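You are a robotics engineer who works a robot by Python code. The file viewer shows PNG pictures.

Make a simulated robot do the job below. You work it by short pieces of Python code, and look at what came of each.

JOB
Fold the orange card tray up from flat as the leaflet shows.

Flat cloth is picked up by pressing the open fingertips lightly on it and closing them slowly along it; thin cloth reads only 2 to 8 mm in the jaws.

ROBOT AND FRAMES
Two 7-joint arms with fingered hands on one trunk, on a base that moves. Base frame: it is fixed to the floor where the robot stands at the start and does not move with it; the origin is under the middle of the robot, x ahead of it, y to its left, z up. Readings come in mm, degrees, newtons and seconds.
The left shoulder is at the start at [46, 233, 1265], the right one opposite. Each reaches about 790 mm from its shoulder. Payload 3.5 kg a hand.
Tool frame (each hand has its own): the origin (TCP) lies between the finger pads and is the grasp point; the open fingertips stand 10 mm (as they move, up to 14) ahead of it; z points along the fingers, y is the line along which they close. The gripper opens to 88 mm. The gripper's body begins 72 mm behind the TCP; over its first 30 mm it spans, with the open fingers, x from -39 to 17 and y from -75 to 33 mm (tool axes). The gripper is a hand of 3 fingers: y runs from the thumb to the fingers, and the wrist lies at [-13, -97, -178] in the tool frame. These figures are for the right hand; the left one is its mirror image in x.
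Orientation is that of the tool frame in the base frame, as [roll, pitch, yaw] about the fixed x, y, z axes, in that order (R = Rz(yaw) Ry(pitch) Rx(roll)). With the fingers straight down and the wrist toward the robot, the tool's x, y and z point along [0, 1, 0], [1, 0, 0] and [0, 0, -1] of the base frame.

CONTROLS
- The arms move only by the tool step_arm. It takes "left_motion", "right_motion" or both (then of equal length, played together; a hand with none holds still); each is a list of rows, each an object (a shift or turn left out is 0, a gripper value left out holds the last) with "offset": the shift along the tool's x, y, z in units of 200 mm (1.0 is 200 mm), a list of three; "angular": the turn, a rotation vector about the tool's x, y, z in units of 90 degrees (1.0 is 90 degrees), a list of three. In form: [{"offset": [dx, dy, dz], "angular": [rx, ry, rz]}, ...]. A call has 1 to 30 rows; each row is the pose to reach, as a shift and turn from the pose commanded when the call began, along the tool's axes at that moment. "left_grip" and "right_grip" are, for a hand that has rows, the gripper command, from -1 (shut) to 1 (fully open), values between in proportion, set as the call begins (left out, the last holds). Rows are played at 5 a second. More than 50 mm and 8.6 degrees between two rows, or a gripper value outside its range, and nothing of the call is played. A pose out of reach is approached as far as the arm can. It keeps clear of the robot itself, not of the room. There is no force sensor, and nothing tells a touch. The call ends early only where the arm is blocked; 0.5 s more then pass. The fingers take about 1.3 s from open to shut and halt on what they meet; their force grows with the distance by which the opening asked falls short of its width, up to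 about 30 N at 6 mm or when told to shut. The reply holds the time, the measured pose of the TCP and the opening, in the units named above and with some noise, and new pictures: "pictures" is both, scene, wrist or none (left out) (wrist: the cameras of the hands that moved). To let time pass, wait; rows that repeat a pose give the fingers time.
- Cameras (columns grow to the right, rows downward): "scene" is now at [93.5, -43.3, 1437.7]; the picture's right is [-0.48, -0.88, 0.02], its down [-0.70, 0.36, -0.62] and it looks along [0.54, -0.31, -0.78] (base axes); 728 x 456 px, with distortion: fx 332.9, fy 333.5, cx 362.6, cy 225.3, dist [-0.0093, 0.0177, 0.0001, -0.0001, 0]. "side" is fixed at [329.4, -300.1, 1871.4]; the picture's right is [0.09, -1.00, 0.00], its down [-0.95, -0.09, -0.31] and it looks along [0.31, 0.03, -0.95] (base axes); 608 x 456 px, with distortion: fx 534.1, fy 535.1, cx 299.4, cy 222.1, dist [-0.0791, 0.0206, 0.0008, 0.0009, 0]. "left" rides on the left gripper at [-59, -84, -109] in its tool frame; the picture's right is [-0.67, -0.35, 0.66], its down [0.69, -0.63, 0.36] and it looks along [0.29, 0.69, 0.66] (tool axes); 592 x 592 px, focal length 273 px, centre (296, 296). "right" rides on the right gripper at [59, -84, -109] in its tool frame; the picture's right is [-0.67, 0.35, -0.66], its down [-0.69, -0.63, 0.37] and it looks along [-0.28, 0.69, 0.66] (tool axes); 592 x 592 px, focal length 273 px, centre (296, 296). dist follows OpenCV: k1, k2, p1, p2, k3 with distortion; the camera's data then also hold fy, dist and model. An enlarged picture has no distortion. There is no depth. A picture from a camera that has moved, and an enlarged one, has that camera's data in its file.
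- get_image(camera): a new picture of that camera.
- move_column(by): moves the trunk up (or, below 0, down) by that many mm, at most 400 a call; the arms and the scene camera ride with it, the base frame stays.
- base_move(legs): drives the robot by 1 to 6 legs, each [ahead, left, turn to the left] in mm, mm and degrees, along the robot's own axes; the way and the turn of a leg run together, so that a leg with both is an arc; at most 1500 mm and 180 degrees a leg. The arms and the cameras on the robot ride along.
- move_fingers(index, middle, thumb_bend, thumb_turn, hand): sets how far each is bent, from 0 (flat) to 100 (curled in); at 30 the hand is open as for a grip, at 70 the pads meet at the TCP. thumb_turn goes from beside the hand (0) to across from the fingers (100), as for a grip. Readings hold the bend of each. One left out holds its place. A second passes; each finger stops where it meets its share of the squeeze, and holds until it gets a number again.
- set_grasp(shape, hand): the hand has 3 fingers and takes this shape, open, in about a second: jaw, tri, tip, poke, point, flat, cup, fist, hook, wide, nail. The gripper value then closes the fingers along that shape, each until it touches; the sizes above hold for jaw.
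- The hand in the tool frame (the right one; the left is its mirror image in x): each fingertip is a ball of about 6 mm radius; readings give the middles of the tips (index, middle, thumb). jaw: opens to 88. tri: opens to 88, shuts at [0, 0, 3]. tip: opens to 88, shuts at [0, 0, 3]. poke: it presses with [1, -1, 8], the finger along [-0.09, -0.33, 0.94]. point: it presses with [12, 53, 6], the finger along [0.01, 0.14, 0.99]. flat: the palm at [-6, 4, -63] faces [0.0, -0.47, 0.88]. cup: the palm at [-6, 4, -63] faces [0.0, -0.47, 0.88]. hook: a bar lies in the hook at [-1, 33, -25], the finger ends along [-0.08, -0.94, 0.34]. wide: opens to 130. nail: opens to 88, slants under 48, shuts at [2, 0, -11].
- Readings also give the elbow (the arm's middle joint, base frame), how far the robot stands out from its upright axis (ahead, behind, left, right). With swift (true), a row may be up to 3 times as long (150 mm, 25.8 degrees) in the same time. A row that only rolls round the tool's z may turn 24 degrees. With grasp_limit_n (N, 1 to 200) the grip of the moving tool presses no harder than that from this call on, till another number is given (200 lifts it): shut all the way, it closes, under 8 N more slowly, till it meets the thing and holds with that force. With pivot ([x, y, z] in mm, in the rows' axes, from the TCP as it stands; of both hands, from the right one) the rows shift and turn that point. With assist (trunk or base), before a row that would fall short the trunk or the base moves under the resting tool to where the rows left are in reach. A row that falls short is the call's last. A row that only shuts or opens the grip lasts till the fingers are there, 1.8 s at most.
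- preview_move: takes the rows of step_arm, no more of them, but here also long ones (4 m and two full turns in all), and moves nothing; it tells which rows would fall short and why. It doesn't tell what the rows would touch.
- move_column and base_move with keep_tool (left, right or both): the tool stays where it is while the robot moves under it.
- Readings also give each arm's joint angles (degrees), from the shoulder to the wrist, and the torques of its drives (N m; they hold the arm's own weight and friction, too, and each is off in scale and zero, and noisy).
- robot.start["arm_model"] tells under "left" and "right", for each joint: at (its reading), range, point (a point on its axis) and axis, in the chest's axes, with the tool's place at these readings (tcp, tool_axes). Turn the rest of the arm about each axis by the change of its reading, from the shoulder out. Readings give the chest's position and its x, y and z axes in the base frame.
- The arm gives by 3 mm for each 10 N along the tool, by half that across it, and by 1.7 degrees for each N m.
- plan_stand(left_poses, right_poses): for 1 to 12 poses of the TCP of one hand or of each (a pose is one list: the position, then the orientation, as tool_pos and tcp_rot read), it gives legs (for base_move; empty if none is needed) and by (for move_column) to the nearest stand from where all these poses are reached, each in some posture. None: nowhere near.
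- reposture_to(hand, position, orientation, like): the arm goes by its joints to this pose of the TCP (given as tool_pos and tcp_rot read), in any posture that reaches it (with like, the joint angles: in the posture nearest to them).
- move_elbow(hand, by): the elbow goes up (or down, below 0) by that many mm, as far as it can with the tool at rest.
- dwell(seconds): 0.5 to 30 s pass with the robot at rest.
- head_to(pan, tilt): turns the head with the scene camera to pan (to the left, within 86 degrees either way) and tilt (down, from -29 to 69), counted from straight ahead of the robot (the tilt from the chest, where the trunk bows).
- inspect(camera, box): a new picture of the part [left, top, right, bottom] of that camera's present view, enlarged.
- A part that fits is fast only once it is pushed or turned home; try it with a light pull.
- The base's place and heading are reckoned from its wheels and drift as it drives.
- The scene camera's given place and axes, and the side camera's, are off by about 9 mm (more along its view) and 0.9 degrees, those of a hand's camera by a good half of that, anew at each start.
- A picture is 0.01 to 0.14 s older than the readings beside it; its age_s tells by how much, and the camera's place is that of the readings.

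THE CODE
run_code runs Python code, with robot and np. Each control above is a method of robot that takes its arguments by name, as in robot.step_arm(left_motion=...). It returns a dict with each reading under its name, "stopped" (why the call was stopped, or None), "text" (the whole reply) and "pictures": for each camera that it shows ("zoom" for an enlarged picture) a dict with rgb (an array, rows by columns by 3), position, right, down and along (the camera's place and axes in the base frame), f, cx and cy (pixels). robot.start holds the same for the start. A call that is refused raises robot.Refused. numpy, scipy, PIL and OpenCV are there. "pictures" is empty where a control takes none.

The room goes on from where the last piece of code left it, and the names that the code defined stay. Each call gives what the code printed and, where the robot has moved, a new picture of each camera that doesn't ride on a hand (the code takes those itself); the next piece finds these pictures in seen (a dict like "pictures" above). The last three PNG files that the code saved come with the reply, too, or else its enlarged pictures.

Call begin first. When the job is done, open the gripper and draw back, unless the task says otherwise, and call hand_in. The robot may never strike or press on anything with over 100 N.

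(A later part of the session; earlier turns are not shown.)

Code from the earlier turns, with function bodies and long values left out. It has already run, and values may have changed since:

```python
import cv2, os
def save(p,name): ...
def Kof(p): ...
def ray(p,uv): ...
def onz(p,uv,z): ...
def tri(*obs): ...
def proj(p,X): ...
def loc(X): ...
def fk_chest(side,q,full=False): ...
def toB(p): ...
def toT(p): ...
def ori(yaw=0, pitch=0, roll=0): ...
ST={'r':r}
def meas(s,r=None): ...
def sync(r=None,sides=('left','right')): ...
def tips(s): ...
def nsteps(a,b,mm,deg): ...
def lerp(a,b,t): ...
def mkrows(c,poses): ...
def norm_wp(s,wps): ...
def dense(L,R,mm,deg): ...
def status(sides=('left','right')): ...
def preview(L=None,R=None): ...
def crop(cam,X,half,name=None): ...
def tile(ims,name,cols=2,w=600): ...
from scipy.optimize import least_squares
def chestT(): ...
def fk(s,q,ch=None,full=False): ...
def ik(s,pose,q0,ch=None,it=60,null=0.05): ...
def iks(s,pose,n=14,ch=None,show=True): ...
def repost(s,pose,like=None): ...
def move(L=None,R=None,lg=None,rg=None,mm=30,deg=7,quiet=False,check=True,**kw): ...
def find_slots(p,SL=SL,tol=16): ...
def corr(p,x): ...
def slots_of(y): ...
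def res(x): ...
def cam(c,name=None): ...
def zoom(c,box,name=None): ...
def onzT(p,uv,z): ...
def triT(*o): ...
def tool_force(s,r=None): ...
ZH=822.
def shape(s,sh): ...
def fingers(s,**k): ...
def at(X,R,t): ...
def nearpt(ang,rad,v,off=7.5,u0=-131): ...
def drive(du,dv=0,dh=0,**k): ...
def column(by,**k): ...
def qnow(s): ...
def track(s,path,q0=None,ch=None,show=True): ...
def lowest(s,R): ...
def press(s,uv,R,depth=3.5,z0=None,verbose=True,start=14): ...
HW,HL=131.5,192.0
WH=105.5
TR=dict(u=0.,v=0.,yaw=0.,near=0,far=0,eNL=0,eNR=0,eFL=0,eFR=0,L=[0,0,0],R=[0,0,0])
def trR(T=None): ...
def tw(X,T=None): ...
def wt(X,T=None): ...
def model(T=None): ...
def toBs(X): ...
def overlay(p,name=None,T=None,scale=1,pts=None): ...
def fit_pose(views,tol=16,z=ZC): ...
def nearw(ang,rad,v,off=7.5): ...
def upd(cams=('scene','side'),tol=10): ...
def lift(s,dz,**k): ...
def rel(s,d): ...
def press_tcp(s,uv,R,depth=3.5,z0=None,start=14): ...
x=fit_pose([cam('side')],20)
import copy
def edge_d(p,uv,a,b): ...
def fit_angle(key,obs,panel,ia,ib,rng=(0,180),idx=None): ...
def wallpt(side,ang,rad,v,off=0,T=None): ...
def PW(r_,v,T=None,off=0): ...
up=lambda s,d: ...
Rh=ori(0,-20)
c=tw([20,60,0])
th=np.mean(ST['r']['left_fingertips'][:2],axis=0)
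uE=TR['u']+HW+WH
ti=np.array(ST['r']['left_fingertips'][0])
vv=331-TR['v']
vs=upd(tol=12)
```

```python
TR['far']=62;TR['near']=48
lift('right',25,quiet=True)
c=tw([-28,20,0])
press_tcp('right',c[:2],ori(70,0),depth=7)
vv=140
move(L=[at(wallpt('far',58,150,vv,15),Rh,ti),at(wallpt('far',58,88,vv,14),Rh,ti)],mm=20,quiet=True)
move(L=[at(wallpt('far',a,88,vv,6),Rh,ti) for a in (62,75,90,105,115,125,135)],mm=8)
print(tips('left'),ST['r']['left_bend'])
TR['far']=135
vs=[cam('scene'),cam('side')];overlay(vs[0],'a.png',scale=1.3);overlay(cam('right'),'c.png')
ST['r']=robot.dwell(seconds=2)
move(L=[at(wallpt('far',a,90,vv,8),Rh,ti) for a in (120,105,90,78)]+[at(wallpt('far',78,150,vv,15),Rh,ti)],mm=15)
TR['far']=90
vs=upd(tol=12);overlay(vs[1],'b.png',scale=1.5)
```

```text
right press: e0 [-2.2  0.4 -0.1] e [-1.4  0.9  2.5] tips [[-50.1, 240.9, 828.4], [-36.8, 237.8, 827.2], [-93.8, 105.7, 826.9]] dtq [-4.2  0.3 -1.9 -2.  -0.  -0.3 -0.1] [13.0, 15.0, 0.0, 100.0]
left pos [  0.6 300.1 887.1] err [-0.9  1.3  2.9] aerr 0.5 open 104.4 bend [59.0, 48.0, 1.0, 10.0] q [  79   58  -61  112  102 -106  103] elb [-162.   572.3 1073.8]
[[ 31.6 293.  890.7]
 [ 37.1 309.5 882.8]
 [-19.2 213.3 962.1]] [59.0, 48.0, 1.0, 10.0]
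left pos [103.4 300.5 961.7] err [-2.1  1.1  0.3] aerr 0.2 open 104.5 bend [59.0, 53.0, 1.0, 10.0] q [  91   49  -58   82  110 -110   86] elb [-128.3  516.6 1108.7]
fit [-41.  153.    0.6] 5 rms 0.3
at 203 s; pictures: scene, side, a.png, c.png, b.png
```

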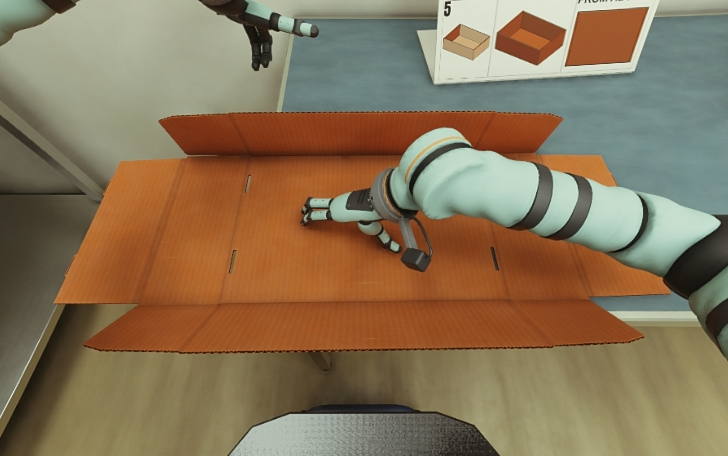

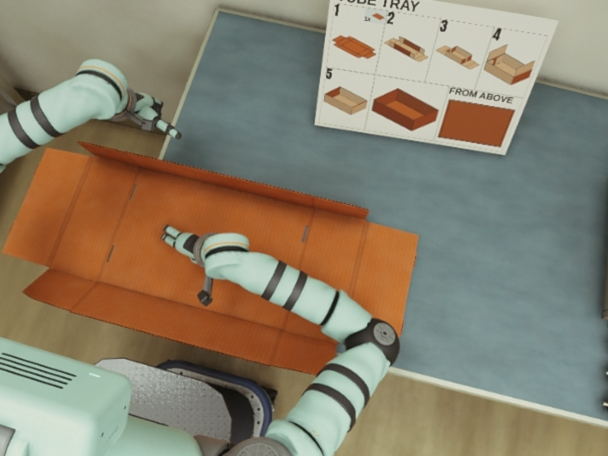

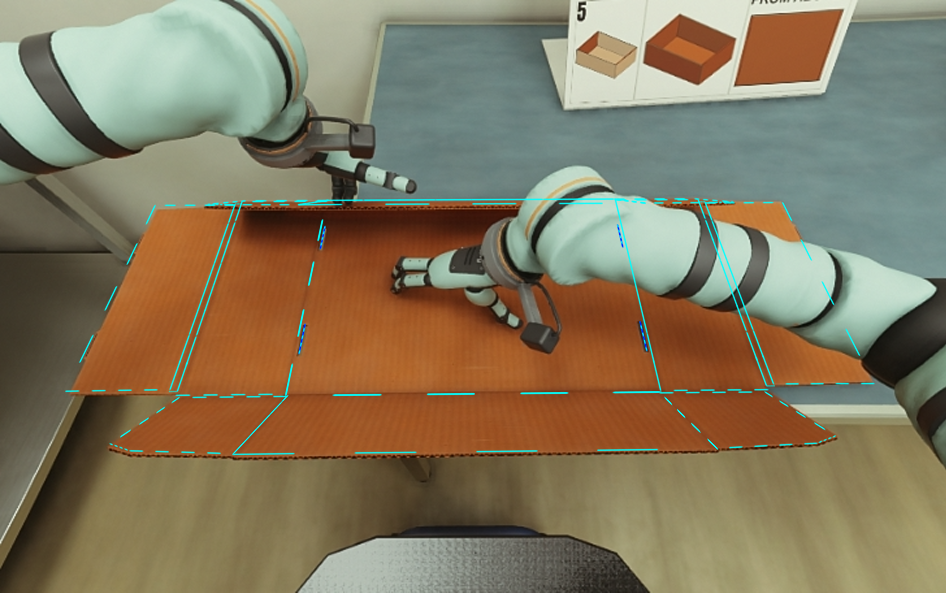

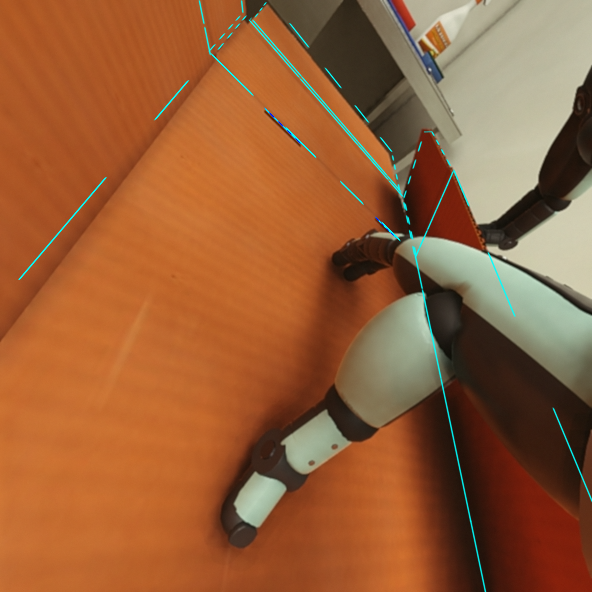

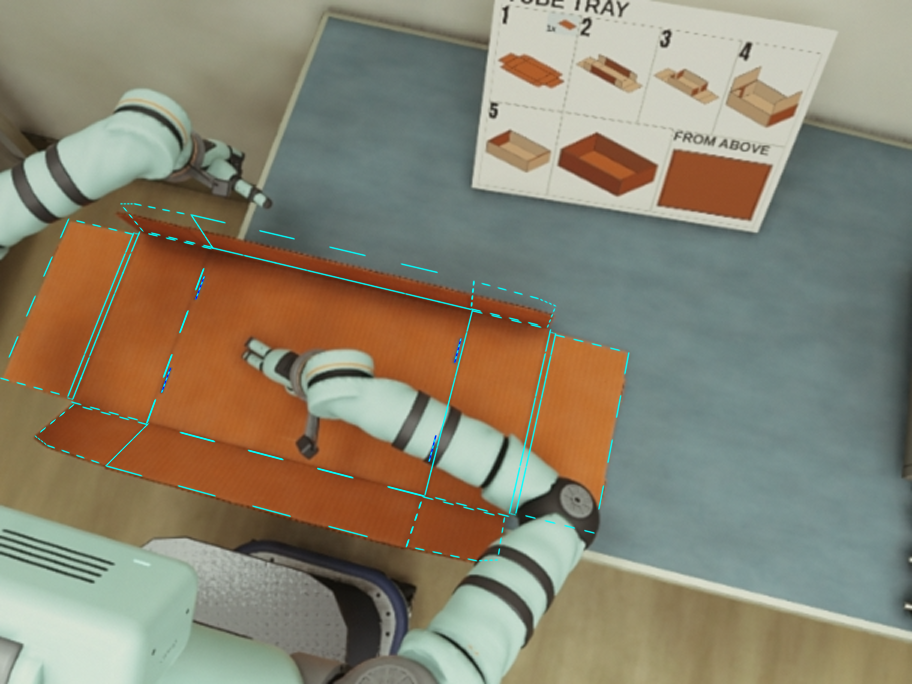

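```python
def edge_fit(key,p,panel,ia,ib,rng,idx=None,lo=0.1,hi=0.9):
    # photometric: strongest gradient across the projected edge
    g=cv2.GaussianBlur(p['rgb'].astype(np.float32),(0,0),0.8);out=[]
    for a in np.arange(rng[0],rng[1],0.25):
        T=copy.deepcopy(TR)
        if idx is None: T[key]=a
        else: T[key][idx]=a
        m=model(T)[panel];uv=proj(p,toBs(m[ia]+np.linspace(lo,hi,60)[:,None]*(m[ib]-m[ia])))
        t=uv[-1]-uv[0];n=np.array([-t[1],t[0]])/np.linalg.norm(t)
        s=lambda q:cv2.remap(g,q[:,0].astype(np.float32)[None],q[:,1].astype(np.float32)[None],cv2.INTER_LINEAR,borderMode=cv2.BORDER_REPLICATE)[0]
        out.append((np.median(np.linalg.norm(s(uv+1.2*n)-s(uv-1.2*n),axis=1)),a))
    return max(out)[1],round(float(max(out)[0]),1)
print('far',edge_fit('far',vs[0],'far',1,2,(85,110)),edge_fit('far',vs[1],'far',1,2,(85,105)))
print('near',edge_fit('near',vs[0],'near',1,2,(40,55)),edge_fit('near',vs[1],'near',1,2,(40,55)))
move(L=([40,380,1040],ori(-20,-10)),R=rel('right',[0,0,150]),quiet=True)
move(R=([-50,0,1040],ori(55,0)),quiet=True)
column(50)
drive(-140,0)
shape('left','jaw');shape('right','flat')
vs=upd(tol=14);status()
print('far',edge_fit('far',vs[0],'far',1,2,(85,110)),edge_fit('far',vs[1],'far',1,2,(85,105)))
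```

```text
far (np.float64(98.25), 77.2) (np.float64(99.25), 51.6)
near (np.float64(47.75), 64.5) (np.float64(47.0), 42.8)
chest [-481.1  158.2 1151.3] [-228.0, 226.0]
base [-641.8  160.7    0. ] -0.41999999999999993
left jaw [31.0, 30.0, 35.0, 97.0] [[-5.4, 47.8, 3.2], [8.8, 49.7, 3.1], [0.0, -49.4, 0.8]]
right flat [1.0, 0.0, 23.0, 0.0] [[8.7, 79.8, -20.1], [-9.3, 90.3, -17.1], [35.6, 47.2, -39.3]]
fit [-41.5 153.2   0.6] 6 rms 0.3
left pos [-101.4  379.6 1090. ] err [-0.1 -1.   0.6] aerr 0.0 open 81.1 bend [31.0, 30.0, 35.0, 97.0] q [ 87  72 -55 101 116 -96  60] elb [-354.   610.7 1209.4]
right pos [-191.9   -0.6 1090.1] err [-0.9 -0.3 -0.6] aerr 0.1 open 80.7 bend [1.0, 0.0, 23.0, 0.0] q [ 78  76 -45 120 121 -79  31] elb [-389.9 -320.5 1193.1]
far (np.float64(98.25), 74.4) (np.float64(99.0), 55.7)
at 213 s; pictures: scene, side
```

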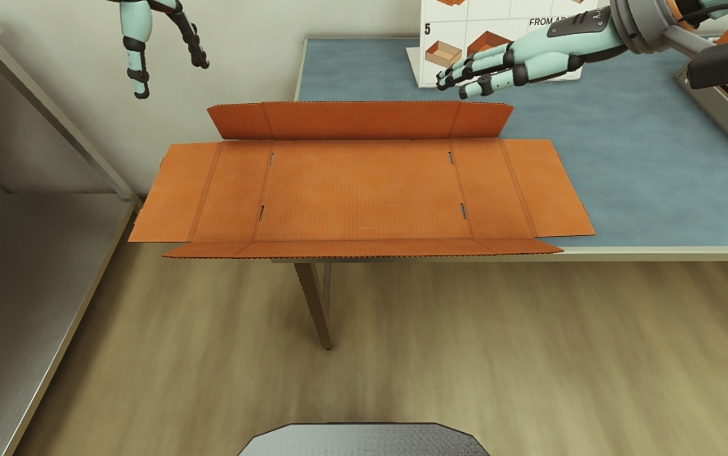

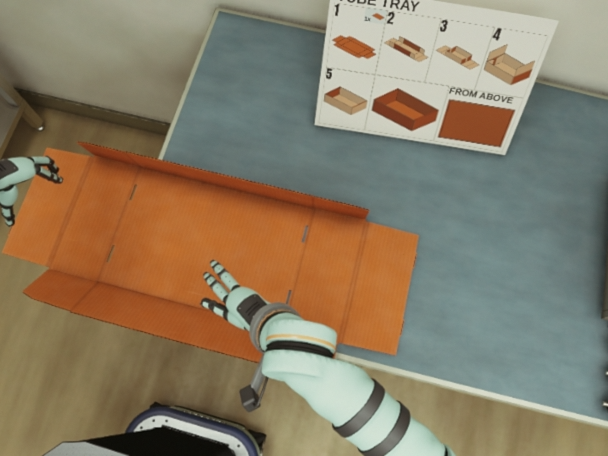

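```python
TR['far']=98.5;TR['near']=47.5
shape('left','wide')
tm=np.array(ST['r']['right_fingertips'][1])
cp,cR=chestT()
for du in (0,30):
  ch=(cp+[du,0,0],cR);print('du',du)
  for uu,yw in ((45,-75),(50,-65)):
    c=tw([uu,20,0]);track('left',[([c[0],c[1],815],ori(yw))],ch=ch)
  for yw in (50,62):
    Rr=ori(yw,8)
    track('right',[at(wallpt('near',40,130,-120,15),Rr,tm)]+[at(wallpt('near',a,84,10,7.5),Rr,tm) for a in (45,90,132)],ch=ch)
```

```text
left wide [13.0, 15.0, 0.0, 100.0] [[-4.9, 69.7, -11.6], [8.6, 70.6, -10.9], [-0.2, -71.4, -12.6]]
du 0
   [  3. 174. 815.] [ 78   9 -41  18 106 -71 -47] err 0 marg 16 [-278.  345. 1065.]
   [  8. 174. 815.] [ 74  14 -46  33  99 -64 -30] err 0 marg 31 [-281.  378. 1045.]
   [-343.  -30.  866.] [ 15  87 -41 144  45 -40  43] err 55 marg 0 [-535. -377. 1114.]
   [-300.  101.  848.] [ 32  47 -52 139  49 -77  52] err 0 marg 5 [-445. -271.  955.]
   [-243.  101.  878.] [ 41  48 -48 131  60 -75  49] err 0 marg 13 [-403. -265.  983.]
   [-185.  102.  861.] [ 45  45 -48 118  63 -67  39] err 0 marg 26 [-385. -251.  987.]
   [-329.  -41.  866.] [ 20  89 -42 142  73 -31   7] err 0 marg 2 [-526. -377. 1129.]
   [-286.   89.  848.] [ 35  53 -50 133  62 -64  31] err 0 marg 11 [-435. -290.  983.]
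   [-229.   90.  878.] [ 45  53 -48 125  73 -63  27] err 0 marg 19 [-397. -281. 1011.]
   [-171.   90.  861.] [ 49  49 -49 111  79 -59  15] err 0 marg 33 [-376. -261. 1010.]
du 30
   [  3. 174. 815.] [ 69  19 -48  47 102 -70 -30] err 0 marg 42 [-258.  411. 1029.]
   [  8. 174. 815.] [ 68  22 -51  53  95 -63 -17] err 0 marg 45 [-260.  424. 1027.]
   [-343.  -30.  866.] [  7  91 -39 144  35 -38  49] err 110 marg 0 [-524. -381. 1133.]
   [-300.  101.  848.] [ 25  45 -50 143  46 -82  52] err 0 marg 1 [-443. -267.  936.]
   [-243.  101.  878.] [ 35  45 -45 137  58 -82  51] err 0 marg 7 [-395. -262.  961.]
   [-185.  102.  861.] [ 39  44 -45 124  61 -73  41] err 0 marg 20 [-376. -252.  967.]
   [-329.  -41.  866.] [ 14  92 -41 144  63 -28  13] err 27 marg 0 [-511. -379. 1144.]
   [-286.   89.  848.] [ 30  52 -49 139  58 -68  34] err 0 marg 5 [-426. -292.  971.]
   [-229.   90.  878.] [ 40  53 -46 131  70 -67  31] err 0 marg 13 [-383. -285.  997.]
   [-171.   90.  861.] [ 44  49 -47 118  75 -62  20] err 0 marg 26 [-363. -268.  998.]
at 216 s; pictures: scene, side
```

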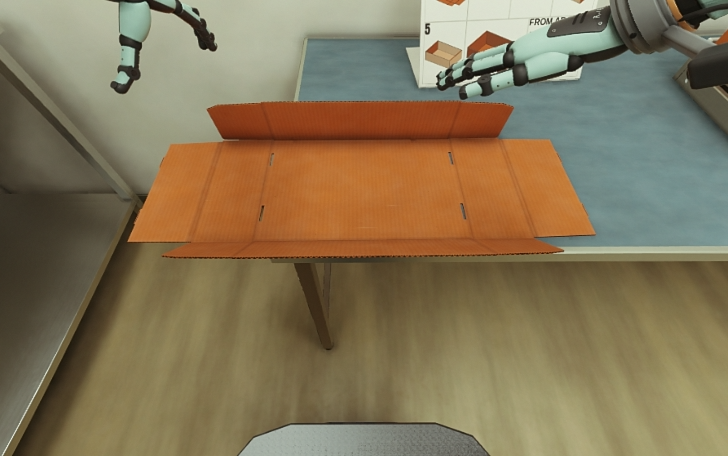

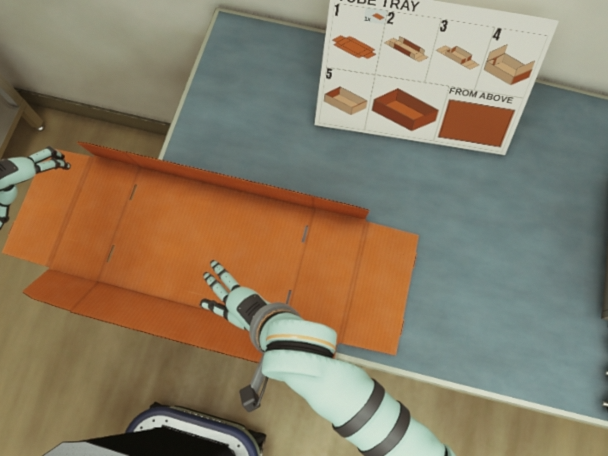

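```python
c=tw([48,20,0]);Rl=ori(-66)
move(L=[([-40,230,1000],Rl),([c[0],c[1],900],Rl)],quiet=True)
press_tcp('left',c[:2],Rl,depth=7)
Rr=ori(62,8)
move(R=[at([-200,90,1010],Rr,tm),at([-268,120,940],Rr,tm),at([-268,140,872],Rr,tm)],quiet=True)
move(R=[at(wallpt('near',a,84,5,7.5),Rr,tm) for a in (45,60,75,90)],mm=9)
vs=[cam('side')];x=fit_pose(vs,10);TR.update(u=x[0],v=x[1],yaw=x[2])
move(R=[at(wallpt('near',a,84,5,7.5),Rr,tm) for a in (105,118,130)],mm=9)
TR['near']=130
overlay(cam('scene'),'a.png',scale=1.3);overlay(cam('left'),'c.png')
ST['r']=robot.dwell(seconds=2)
move(R=[at(wallpt('near',a,84,5,7.5),Rr,tm) for a in (110,90,70)],mm=15)
TR['near']=92
vs=upd(tol=12);overlay(vs[0],'b.png',scale=1.3)
print('near',edge_fit('near',vs[0],'near',1,2,(80,105)),edge_fit('near',vs[1],'near',1,2,(80,100)))
```

```text
left press: e0 [ 0.1 -0.5  0.6] e [-0.1  1.2  3.8] tips [[30.0, 109.3, 827.1], [45.0, 112.9, 827.1], [-23.0, 240.0, 827.1]] dtq [-3.8 -2.  -1.7 -1.6 -0.6 -0.7 -0. ] [13.0, 14.0, 0.0, 100.0]
right hand would fall short: row 9 (row 9: joint 4 at its end (1 is at the shoulder); short by 16.0 mm and 0.0 degrees; another posture of the arm reaches the last pose; with assist the robot looks for a place from which the rows are in reach)
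right fingertips at the last pose, as now bent (base frame): [[359.0, -69.0, 874.0], [379.0, -72.0, 871.0], [318.0, -81.0, 888.0]]
Traceback (most recent call last):
  File "code41", line 6, in <module>
    move(R=[at([-200,90,1010],Rr,tm),at([-268,120,940],Rr,tm),at([-268,140,872],Rr,tm)],quiet=True)
    ~~~~^^^^^^^^^^^^^^^^^^^^^^^^^^^^^^^^^^^^^^^^^^^^^^^^^^^^^^^^^^^^^^^^^^^^^^^^^^^^^^^^^^^^^^^^^^^
  File "code12", line 16, in move
    if 'fall short' in t: print(t); raise RuntimeError('would fall short (nothing of this chunk moved)')
                                    ^^^^^^^^^^^^^^^^^^^^^^^^^^^^^^^^^^^^^^^^^^^^^^^^^^^^^^^^^^^^^^^^^^^^
RuntimeError: would fall short (nothing of this chunk moved)
at 222 s; pictures: scene, side
```

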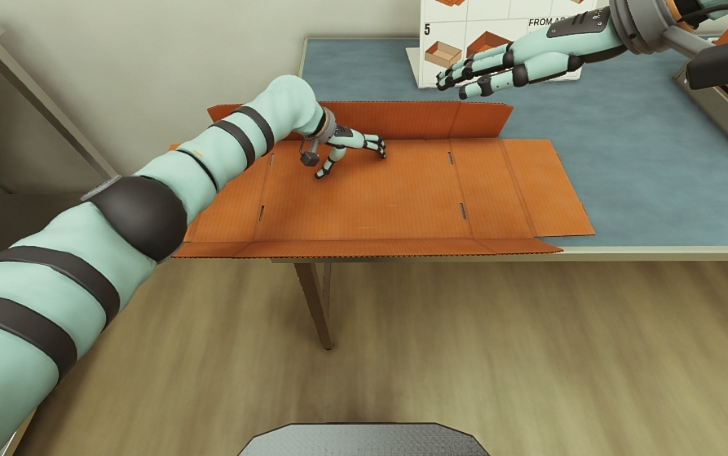

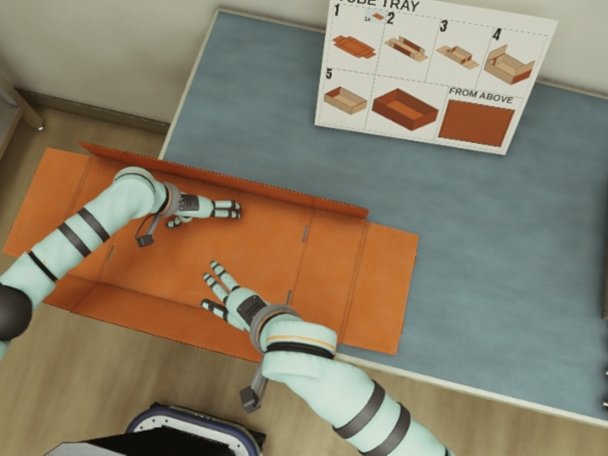

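```python
R2=ori(78,8)
move(R=[at([-200,90,1010],R2,tm),at([-262,140,935],R2,tm),at([-262,150,872],R2,tm),at([-258,155,868],Rr,tm)],quiet=True)
move(R=[at(wallpt('near',a,84,5,7.5),Rr,tm) for a in (45,60,75,90)],mm=9)
vs=[cam('side')];x=fit_pose(vs,10);TR.update(u=x[0],v=x[1],yaw=x[2])
move(R=[at(wallpt('near',a,84,5,7.5),Rr,tm) for a in (105,118,130)],mm=9)
TR['near']=130
overlay(cam('scene'),'a.png',scale=1.3);overlay(cam('left'),'c.png')
ST['r']=robot.dwell(seconds=2)
move(R=[at(wallpt('near',a,84,5,7.5),Rr,tm) for a in (110,90,70)],mm=15)
TR['near']=92
vs=upd(tol=12);overlay(vs[0],'b.png',scale=1.3)
print('near',edge_fit('near',vs[0],'near',1,2,(80,105)),edge_fit('near',vs[1],'near',1,2,(80,100)))
```

```text
right pos [-231.    84.6  876.1] err [-2.1 -0.3 -1.5] aerr 0.3 open 80.7 bend [1.0, 2.0, 32.0, 0.0] q [ 43  53 -47 126  74 -64  26] elb [-404.6 -282.9 1004.6]
fit [-41.2 153.3   0.6] 2 rms 0.1
right pos [-175.4   85.3  864. ] err [-2.5 -0.1  1.2] aerr 0.6 open 80.7 bend [1.0, 0.0, 32.0, 0.0] q [ 47  49 -48 113  79 -60  14] elb [-381.8 -268.9 1009.2]
right pos [-257.6   83.1  869.8] err [-0.7 -1.6 -0.2] aerr 0.3 open 80.7 bend [1.0, 1.0, 32.0, 0.0] q [ 40  54 -47 131  69 -65  30] elb [-413.9 -287.8  997.9]
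fit [-41.1 153.2   0.4] 3 rms 0.2
near (np.float64(91.0), 59.0) (np.float64(80.0), 51.7)
at 234 s; pictures: scene, side, a.png, c.png, b.png
```

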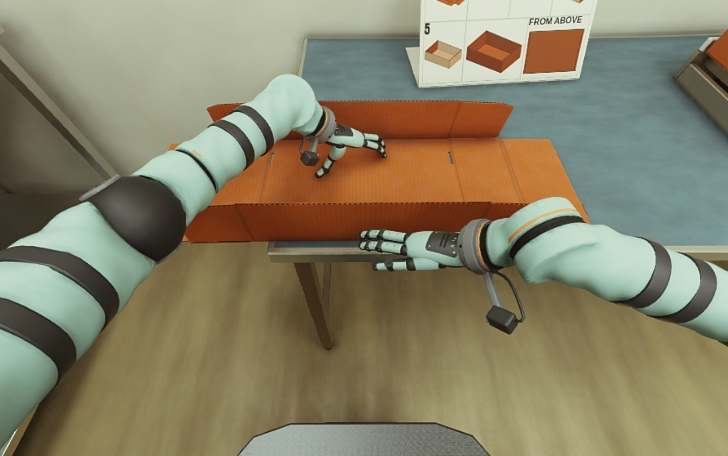

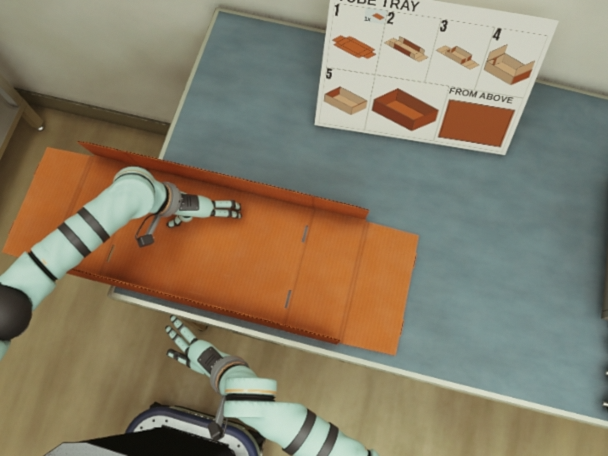

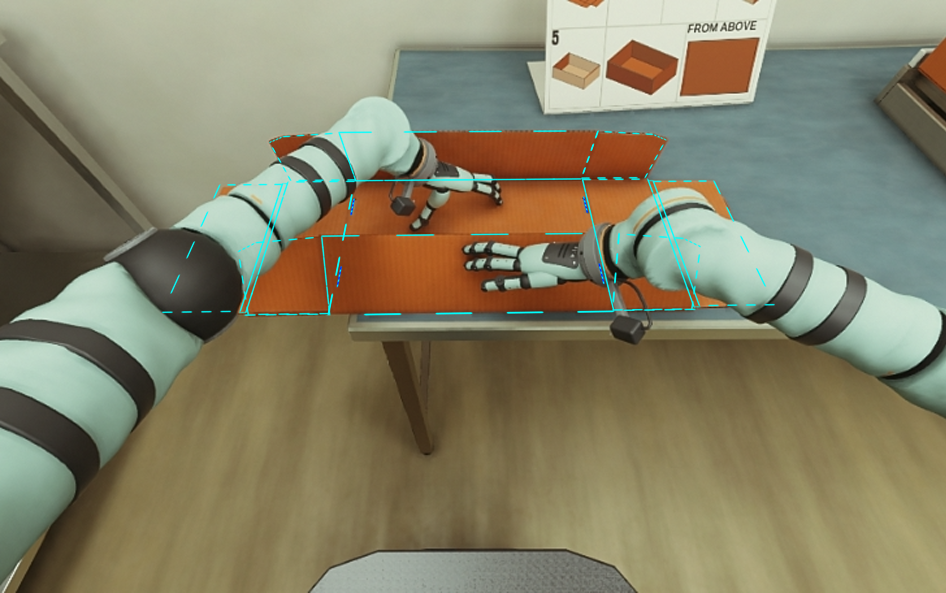

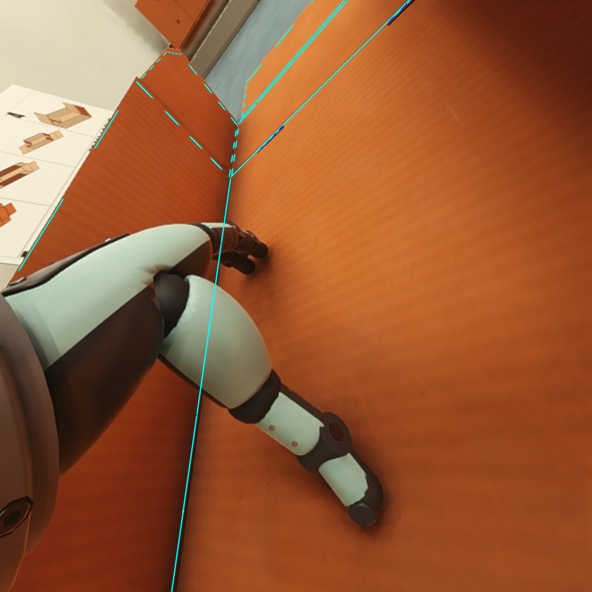

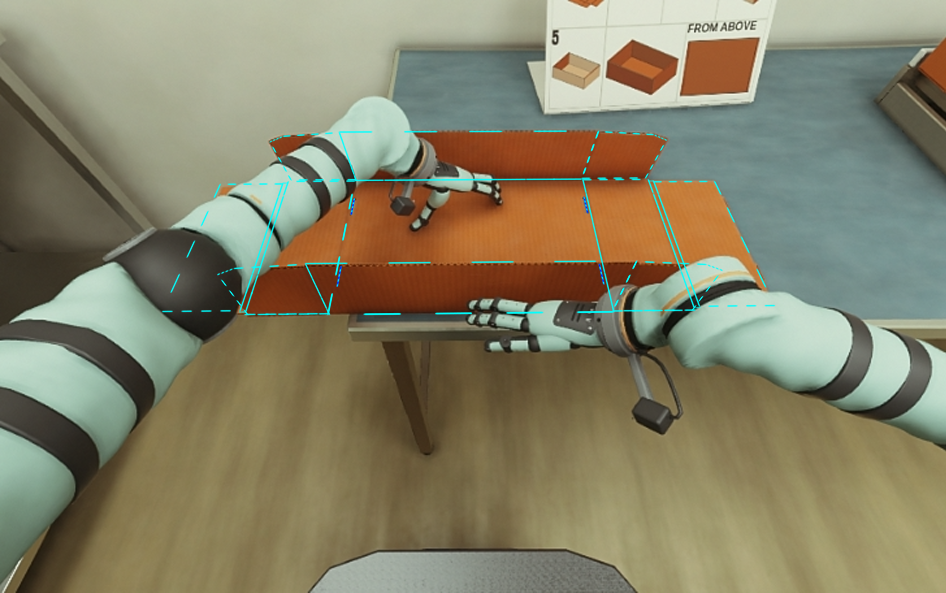

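```python
TR['near']=91
move(R=[at([-215,120,960],ori(70,5),tm),([-170,-130,1000],ori(60,0))],quiet=True)
lift('left',20,quiet=True)
drive(60,0,keep_tool='both')
shape('right','jaw')
fingers('right',index=28,middle=28,thumb_bend=0,thumb_turn=10)
ST['r']=robot.dwell(seconds=0.6);print(ST['r']['right_fingertips'])
vs=upd(tol=12)
def earframe(k,b,wall=None):
    sg=-1 if k[0]=='N' else 1;s2=1 if k[1]=='L' else -1
    a=np.radians(TR['near' if sg<0 else 'far'] if wall is None else wall)
    d=np.array([sg*np.cos(a),0,np.sin(a)]);n=np.array([-sg*np.sin(a),0,np.cos(a)]);y=np.array([0,s2*1.,0])
    b=np.radians(b);e=y*np.cos(b)+n*np.sin(b);m=-y*np.sin(b)+n*np.cos(b)
    h=np.array([sg*HW,0,ZH])+y*(HL-2)
    return tw(h),trR()@d,trR()@e,trR()@m
def earpose(s,k,b,R,rad=78,h=68,gap=7.5,wall=None):
    o,d,e,m=earframe(k,b,wall);T=np.array(ST['r'][s+'_fingertips'][:2]);c=T.mean(0)
    sup=max(((T-c)@R.T)@m)
    return at(o+d*h+e*rad-m*(gap+sup),R,c)
def up(P,dz): return (P[0]+[0,0,dz],P[1])
for k,yw in (('NR',65),('FR',45)):
    R_=ori(yw);path=[up(earpose('right',k,-12,R_),60)]+[earpose('right',k,b,R_) for b in (-12,45,90,132)]
    print(k);track('right',path)
```

```text
base [-574.9  160.5    0. ] -0.6199999999999992
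right jaw [31.0, 30.0, 8.0, 97.0] [[5.0, 50.5, 1.4], [-9.7, 50.0, 2.5], [-0.1, -50.5, 1.1]]
right [28.0, 28.0, 0.0, 63.0] [[4.8, 51.9, 1.4], [-8.3, 53.8, 3.4], [48.0, -64.1, -18.1]]
[[4.8, 51.9, 1.4], [-8.3, 53.8, 3.4], [67.9, -57.2, -32.9]]
fit [-40.6 153.    0.2] 3 rms 0.3
NR
   [-224. -158.  953.] [ 13 112 -23 126 144 -42 -45] err 0 marg 18 [-488. -363. 1253.]
   [-224. -158.  893.] [  8  97 -20 124 125 -46 -35] err 0 marg 20 [-488. -381. 1174.]
   [-146. -147.  892.] [ 28  79 -27 110 120 -66 -23] err 0 marg 34 [-433. -366. 1095.]
   [-116.  -94.  891.] [ 38  70 -33 108 112 -70 -12] err 0 marg 36 [-387. -342. 1066.]
   [-128.  -42.  891.] [ 42  66 -37 114 103 -69  -1] err 0 marg 30 [-369. -329. 1056.]
FR
   [  71. -146.  956.] [ 67  52 -36  59 111 -82 -11] err 0 marg 53 [-272. -257. 1094.]
   [  71. -146.  896.] [ 61  47 -31  56 104 -79 -17] err 0 marg 54 [-275. -245. 1057.]
   [  -2. -138.  885.] [ 46  56 -28  83 101 -75  -5] err 0 marg 61 [-335. -297. 1036.]
   [-34. -84. 880.] [ 44  56 -31  96  94 -73   8] err 0 marg 48 [-344. -299. 1028.]
   [-20. -27. 882.] [ 50  50 -36  94  88 -74  16] err 0 marg 50 [-312. -268. 1023.]
at 243 s; pictures: scene, side
```

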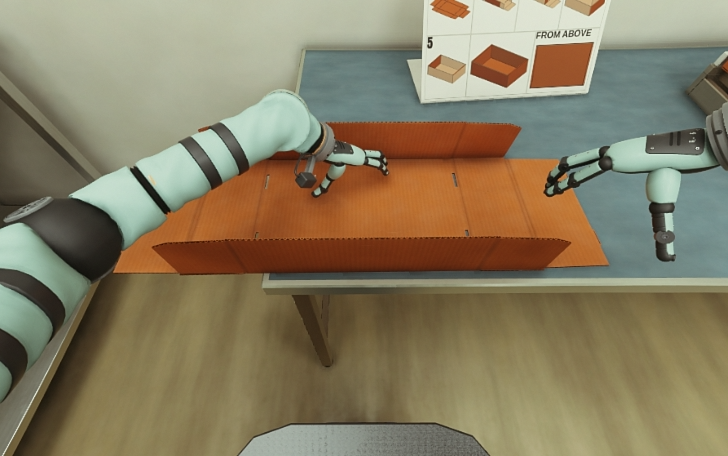

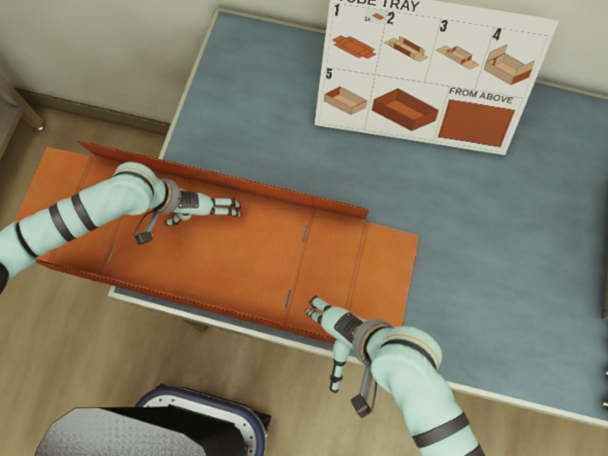

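```python
ST['r']=robot.dwell(seconds=1.0);print(ST['r']['right_fingertips'])
c=tw([48,20,0]);press_tcp('left',c[:2],ori(-66),depth=7)
def fold_ear(s,k,R_,top=130,b0=-14,h=66,wall=lambda b:None,back=70):
    K='L' if s=='left' else 'R'
    P0=earpose(s,k,b0,R_,h=h,wall=wall(b0))
    move(**{K:[up(P0,65),P0]},quiet=True,mm=25)
    bs=[b for b in np.arange(0,top,15) if b>b0]+[top]
    move(**{K:[earpose(s,k,b,R_,h=h,wall=wall(b)) for b in bs]},mm=11)
    TR['e'+k]=top;overlay(cam('scene'),'a.png',scale=1.3)
    ST['r']=robot.dwell(seconds=1.0)
    P1=earpose(s,k,back,R_,h=h,wall=wall(back))
    move(**{K:[earpose(s,k,b,R_,h=h,wall=wall(b)) for b in (110,90)]+[P1,up(P1,70)]},mm=18,quiet=True)
    TR['e'+k]=90
fold_ear('right','NR',ori(65))
move(R=([-80,-220,1000],ori(50)),quiet=True)
vs=upd(tol=10);overlay(vs[0],'b.png',scale=1.3);overlay(crop('side',tw([0,-200,860]),90)if False else vs[1],'c.png',scale=1.6);
```

```text
[[4.8, 51.9, 1.4], [-8.3, 53.8, 3.4], [87.4, -43.6, -64.8]]
left press: e0 [0.5 0.5 0.5] e [-0.4  0.7  4.5] tips [[30.8, 107.0, 828.1], [44.2, 111.6, 828.1], [-21.3, 239.0, 828.5]] dtq [-4.4 -0.3 -2.2 -1.4 -0.6 -0.7 -0.1] [13.0, 14.0, 0.0, 100.0]
right pos [-127.2  -45.3  891.4] err [-1.1 -1.1  2.2] aerr 0.4 open 128.9 bend [25.0, 28.0, 0.0, 14.0] q [ 46  70 -44 115 104 -63  -2] elb [-369.4 -335.9 1082.5]
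fit [-38.2 153.7  -0.3] 2 rms 0.3
at 259 s; pictures: scene, side, a.png, b.png, c.png
```

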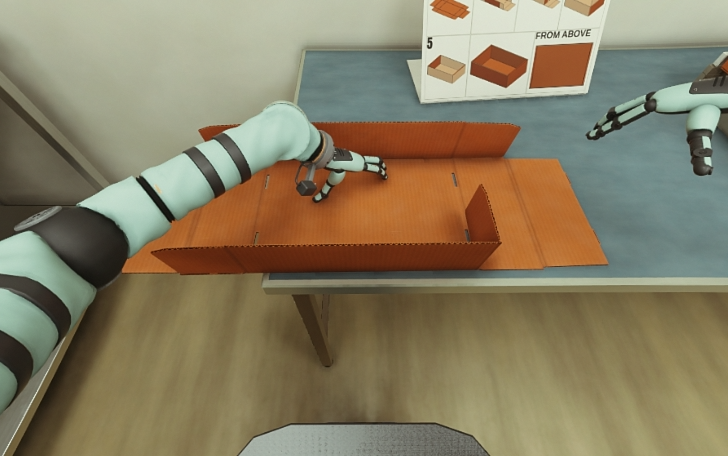

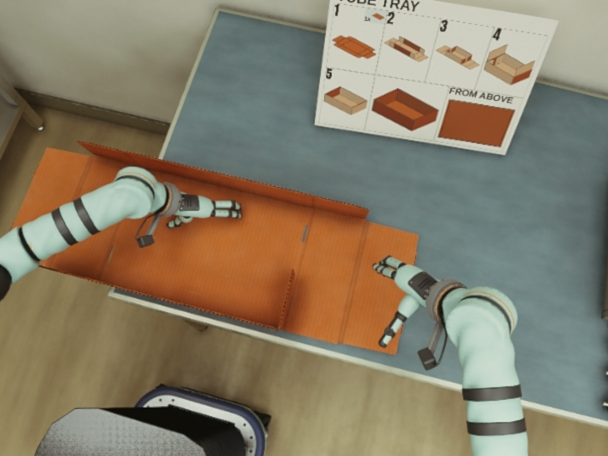

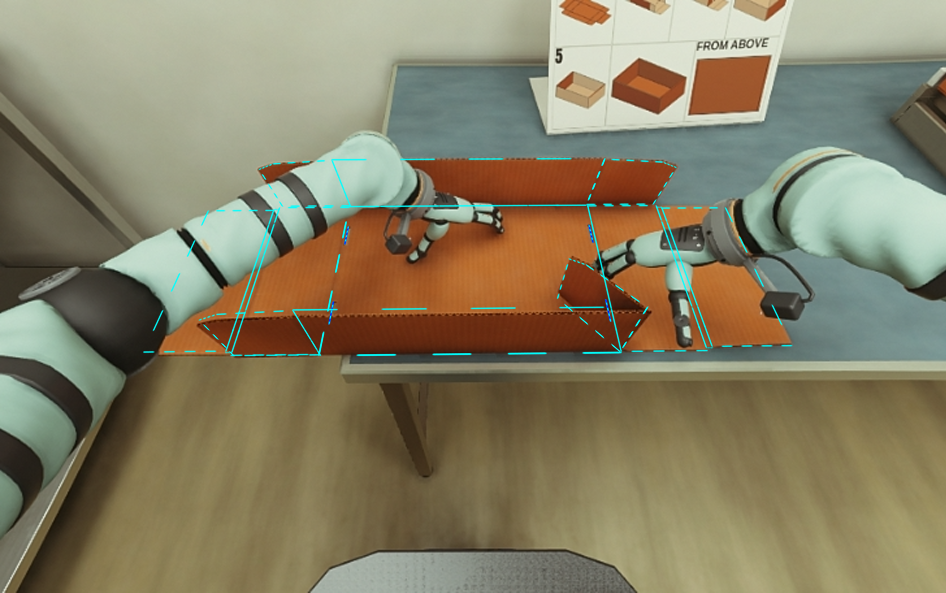

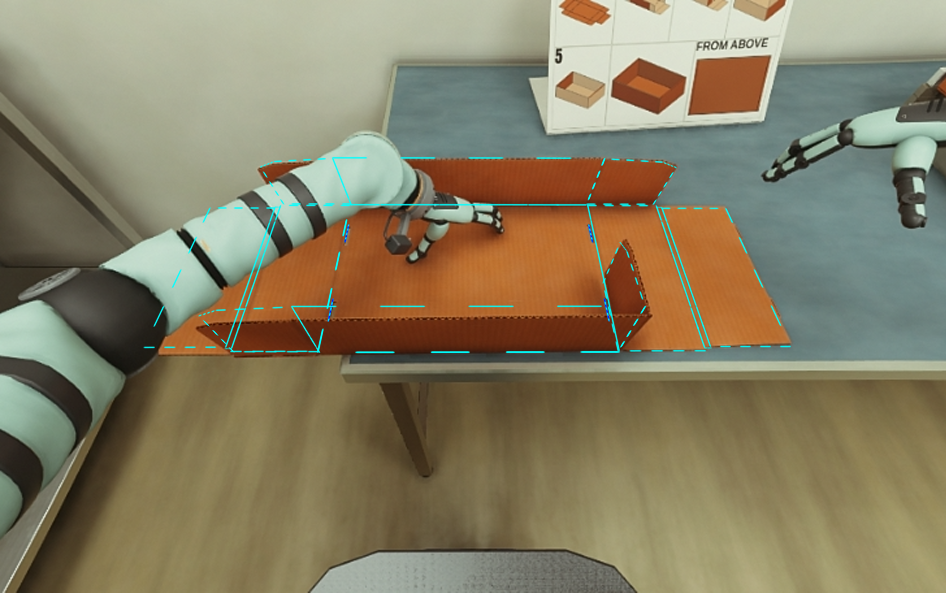

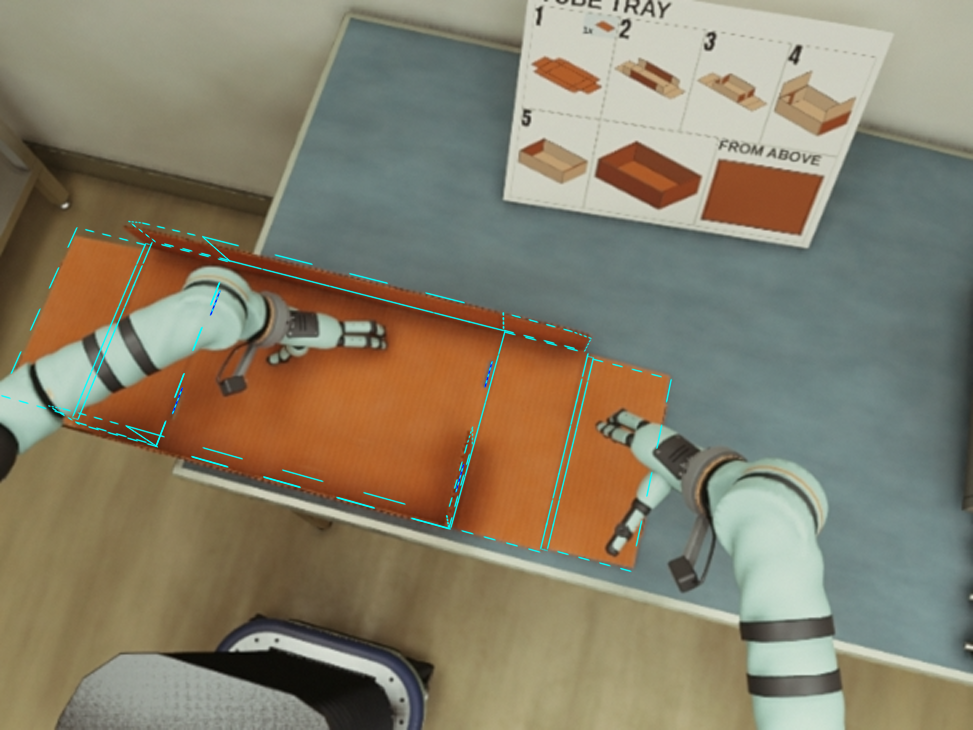

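```python
TR.update(u=-41,v=153.2,yaw=0.4)
s_=cam('scene');print('near',edge_fit('near',s_,'near',1,2,(78,100)),'far',edge_fit('far',s_,'far',1,2,(88,105),lo=0.5))
fold_ear('right','FR',ori(45),top=132,wall=lambda b:float(np.interp(b,[0,50],[98.5,91])))
move(R=([-60,-220,1000],ori(50)),quiet=True)
vs=[cam('scene'),cam('side')]
TR['near']=edge_fit('near',vs[0],'near',1,2,(78,100))[0];TR['far']=edge_fit('far',vs[0],'far',1,2,(85,105),lo=0.5)[0];print(TR)
overlay(crop('scene',tw([0,-200,860]),75)if False else vs[0],'b.png',scale=1.3);overlay(cam('right'),'c.png',scale=1.3);
```

```text
near (np.float64(85.25), 62.2) far (np.float64(97.75), 74.9)
right pos [-14.  -33.6 891.8] err [-0.3 -0.3  3.2] aerr 0.9 open 130.8 bend [21.0, 28.0, 0.0, 14.0] q [ 58  58 -50  95  92 -62  15] elb [-302.8 -286.7 1074.6]
{'u': -41, 'v': 153.2, 'yaw': 0.4, 'near': np.float64(91.5), 'far': np.float64(104.75), 'eNL': 0, 'eNR': 90, 'eFL': 0, 'eFR': 90, 'L': [0, 0, 0], 'R': [0, 0, 0]}
at 271 s; pictures: scene, side, a.png, b.png, c.png
```

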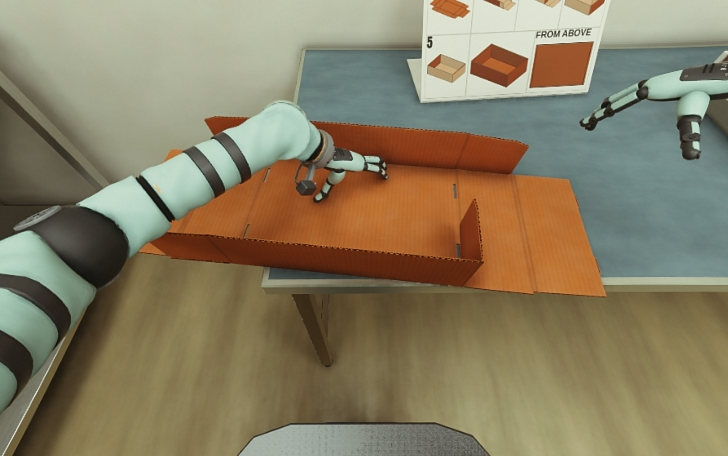

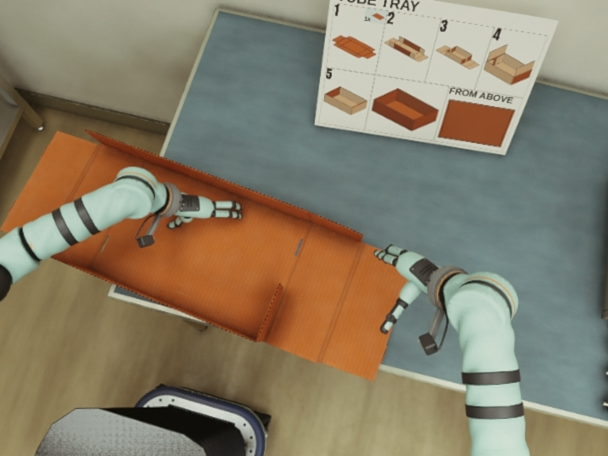

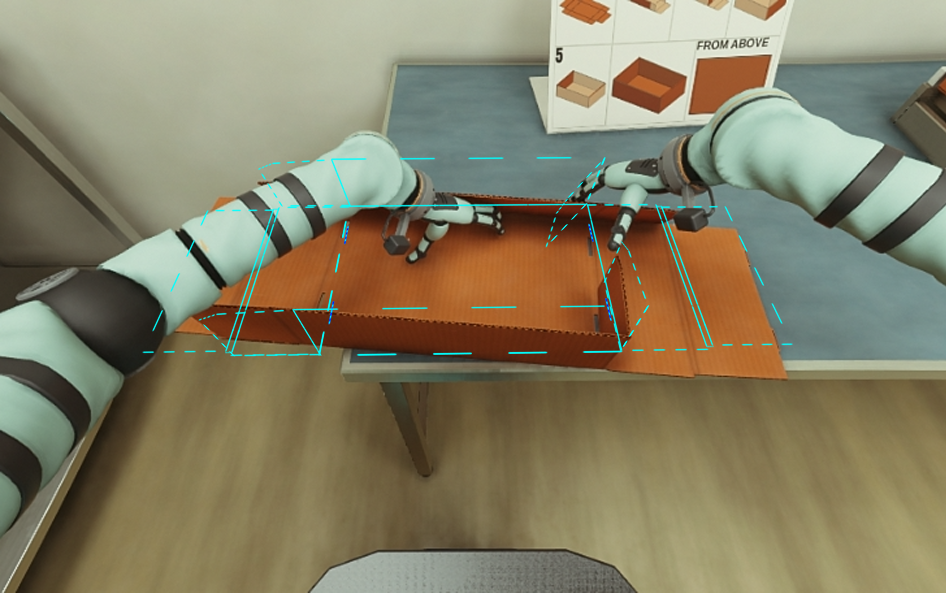

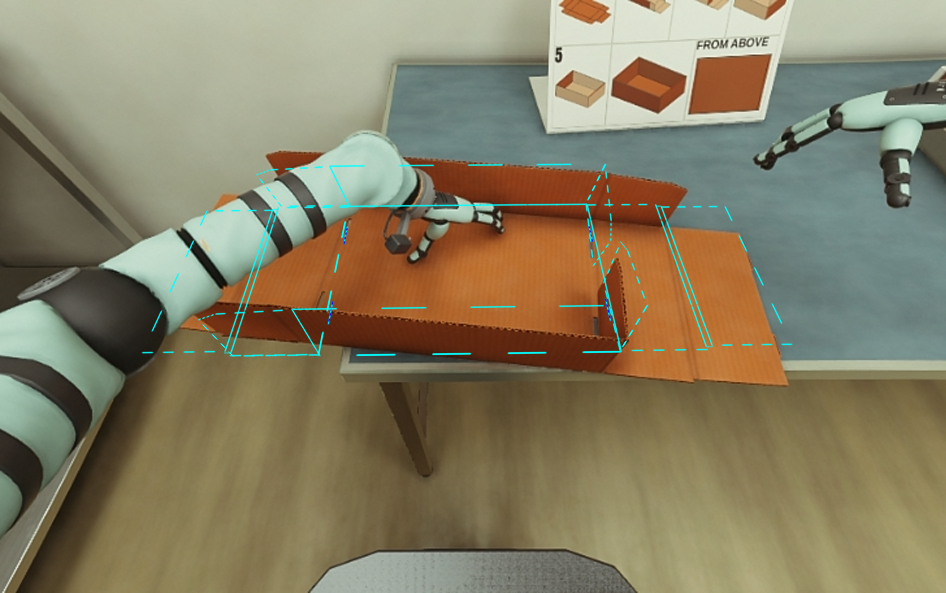

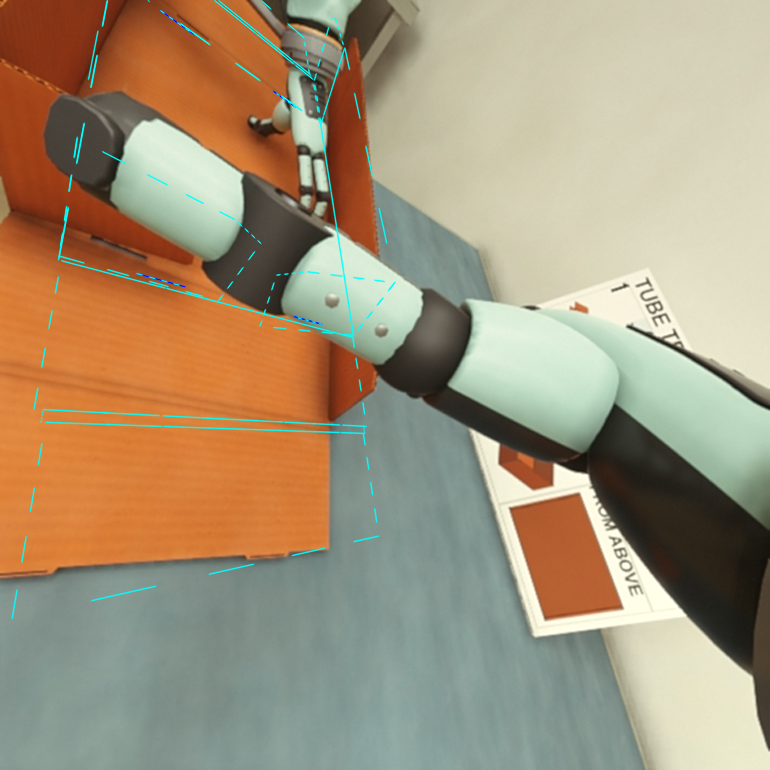

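```python
TR['eFR']=0
def fit_pts(obs,keys=('u','v','yaw'),verbose=True):
    # obs: (picture,uv,panel,index)
    def setT(x):
        T=copy.deepcopy(TR)
        for k,val in zip(keys,x):
            if k[0] in 'LR' and len(k)==2: T[k[0]][int(k[1])]=val
            else: T[k]=val
        return T
    x0=[TR[k[0]][int(k[1])] if (k[0] in 'LR' and len(k)==2) else TR[k] for k in keys]
    def rs(x):
        m=model(setT(x));return np.concatenate([proj(p,toB(m[pn][i]))[0]-uv for p,uv,pn,i in obs])
    s=least_squares(rs,np.array(x0,float)+1e-3);TR.update(setT(s.x))
    if verbose: print(dict(zip(keys,s.x.round(1).tolist())),'rms %.1f'%np.sqrt(np.mean(s.fun**2)))
fit_pts([(vs[1],(372,380),'R2',2),(vs[1],(57,130),'L2',1),(vs[0],(605,296),'R2',2),(vs[0],(569,180),'R2',1)])
vs=upd(tol=8)
TR['near']=edge_fit('near',vs[0],'near',1,2,(75,100))[0];TR['far']=edge_fit('far',vs[0],'far',1,2,(85,115),lo=0.5)[0];print(TR)
overlay(vs[0],'a.png',scale=1.3)
z=zoom('scene',[440,120,560,195],'b.png')
z=zoom('right',[200,200,340,340],'c.png')
```

```text
{'u': -47.8, 'v': 164.9, 'yaw': -6.6} rms 1.2
fit [-52.7 163.6  -5.4] 2 rms 0.3
{'u': np.float64(-52.74210073224383), 'v': np.float64(163.6481994400444), 'yaw': np.float64(-5.3804173076015305), 'near': np.float64(87.5), 'far': np.float64(97.0), 'eNL': 0, 'eNR': 90, 'eFL': 0, 'eFR': 0, 'L': [0, 0, 0], 'R': [0, 0, 0]}
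at 271 s; pictures: a.png, b.png, c.png
```

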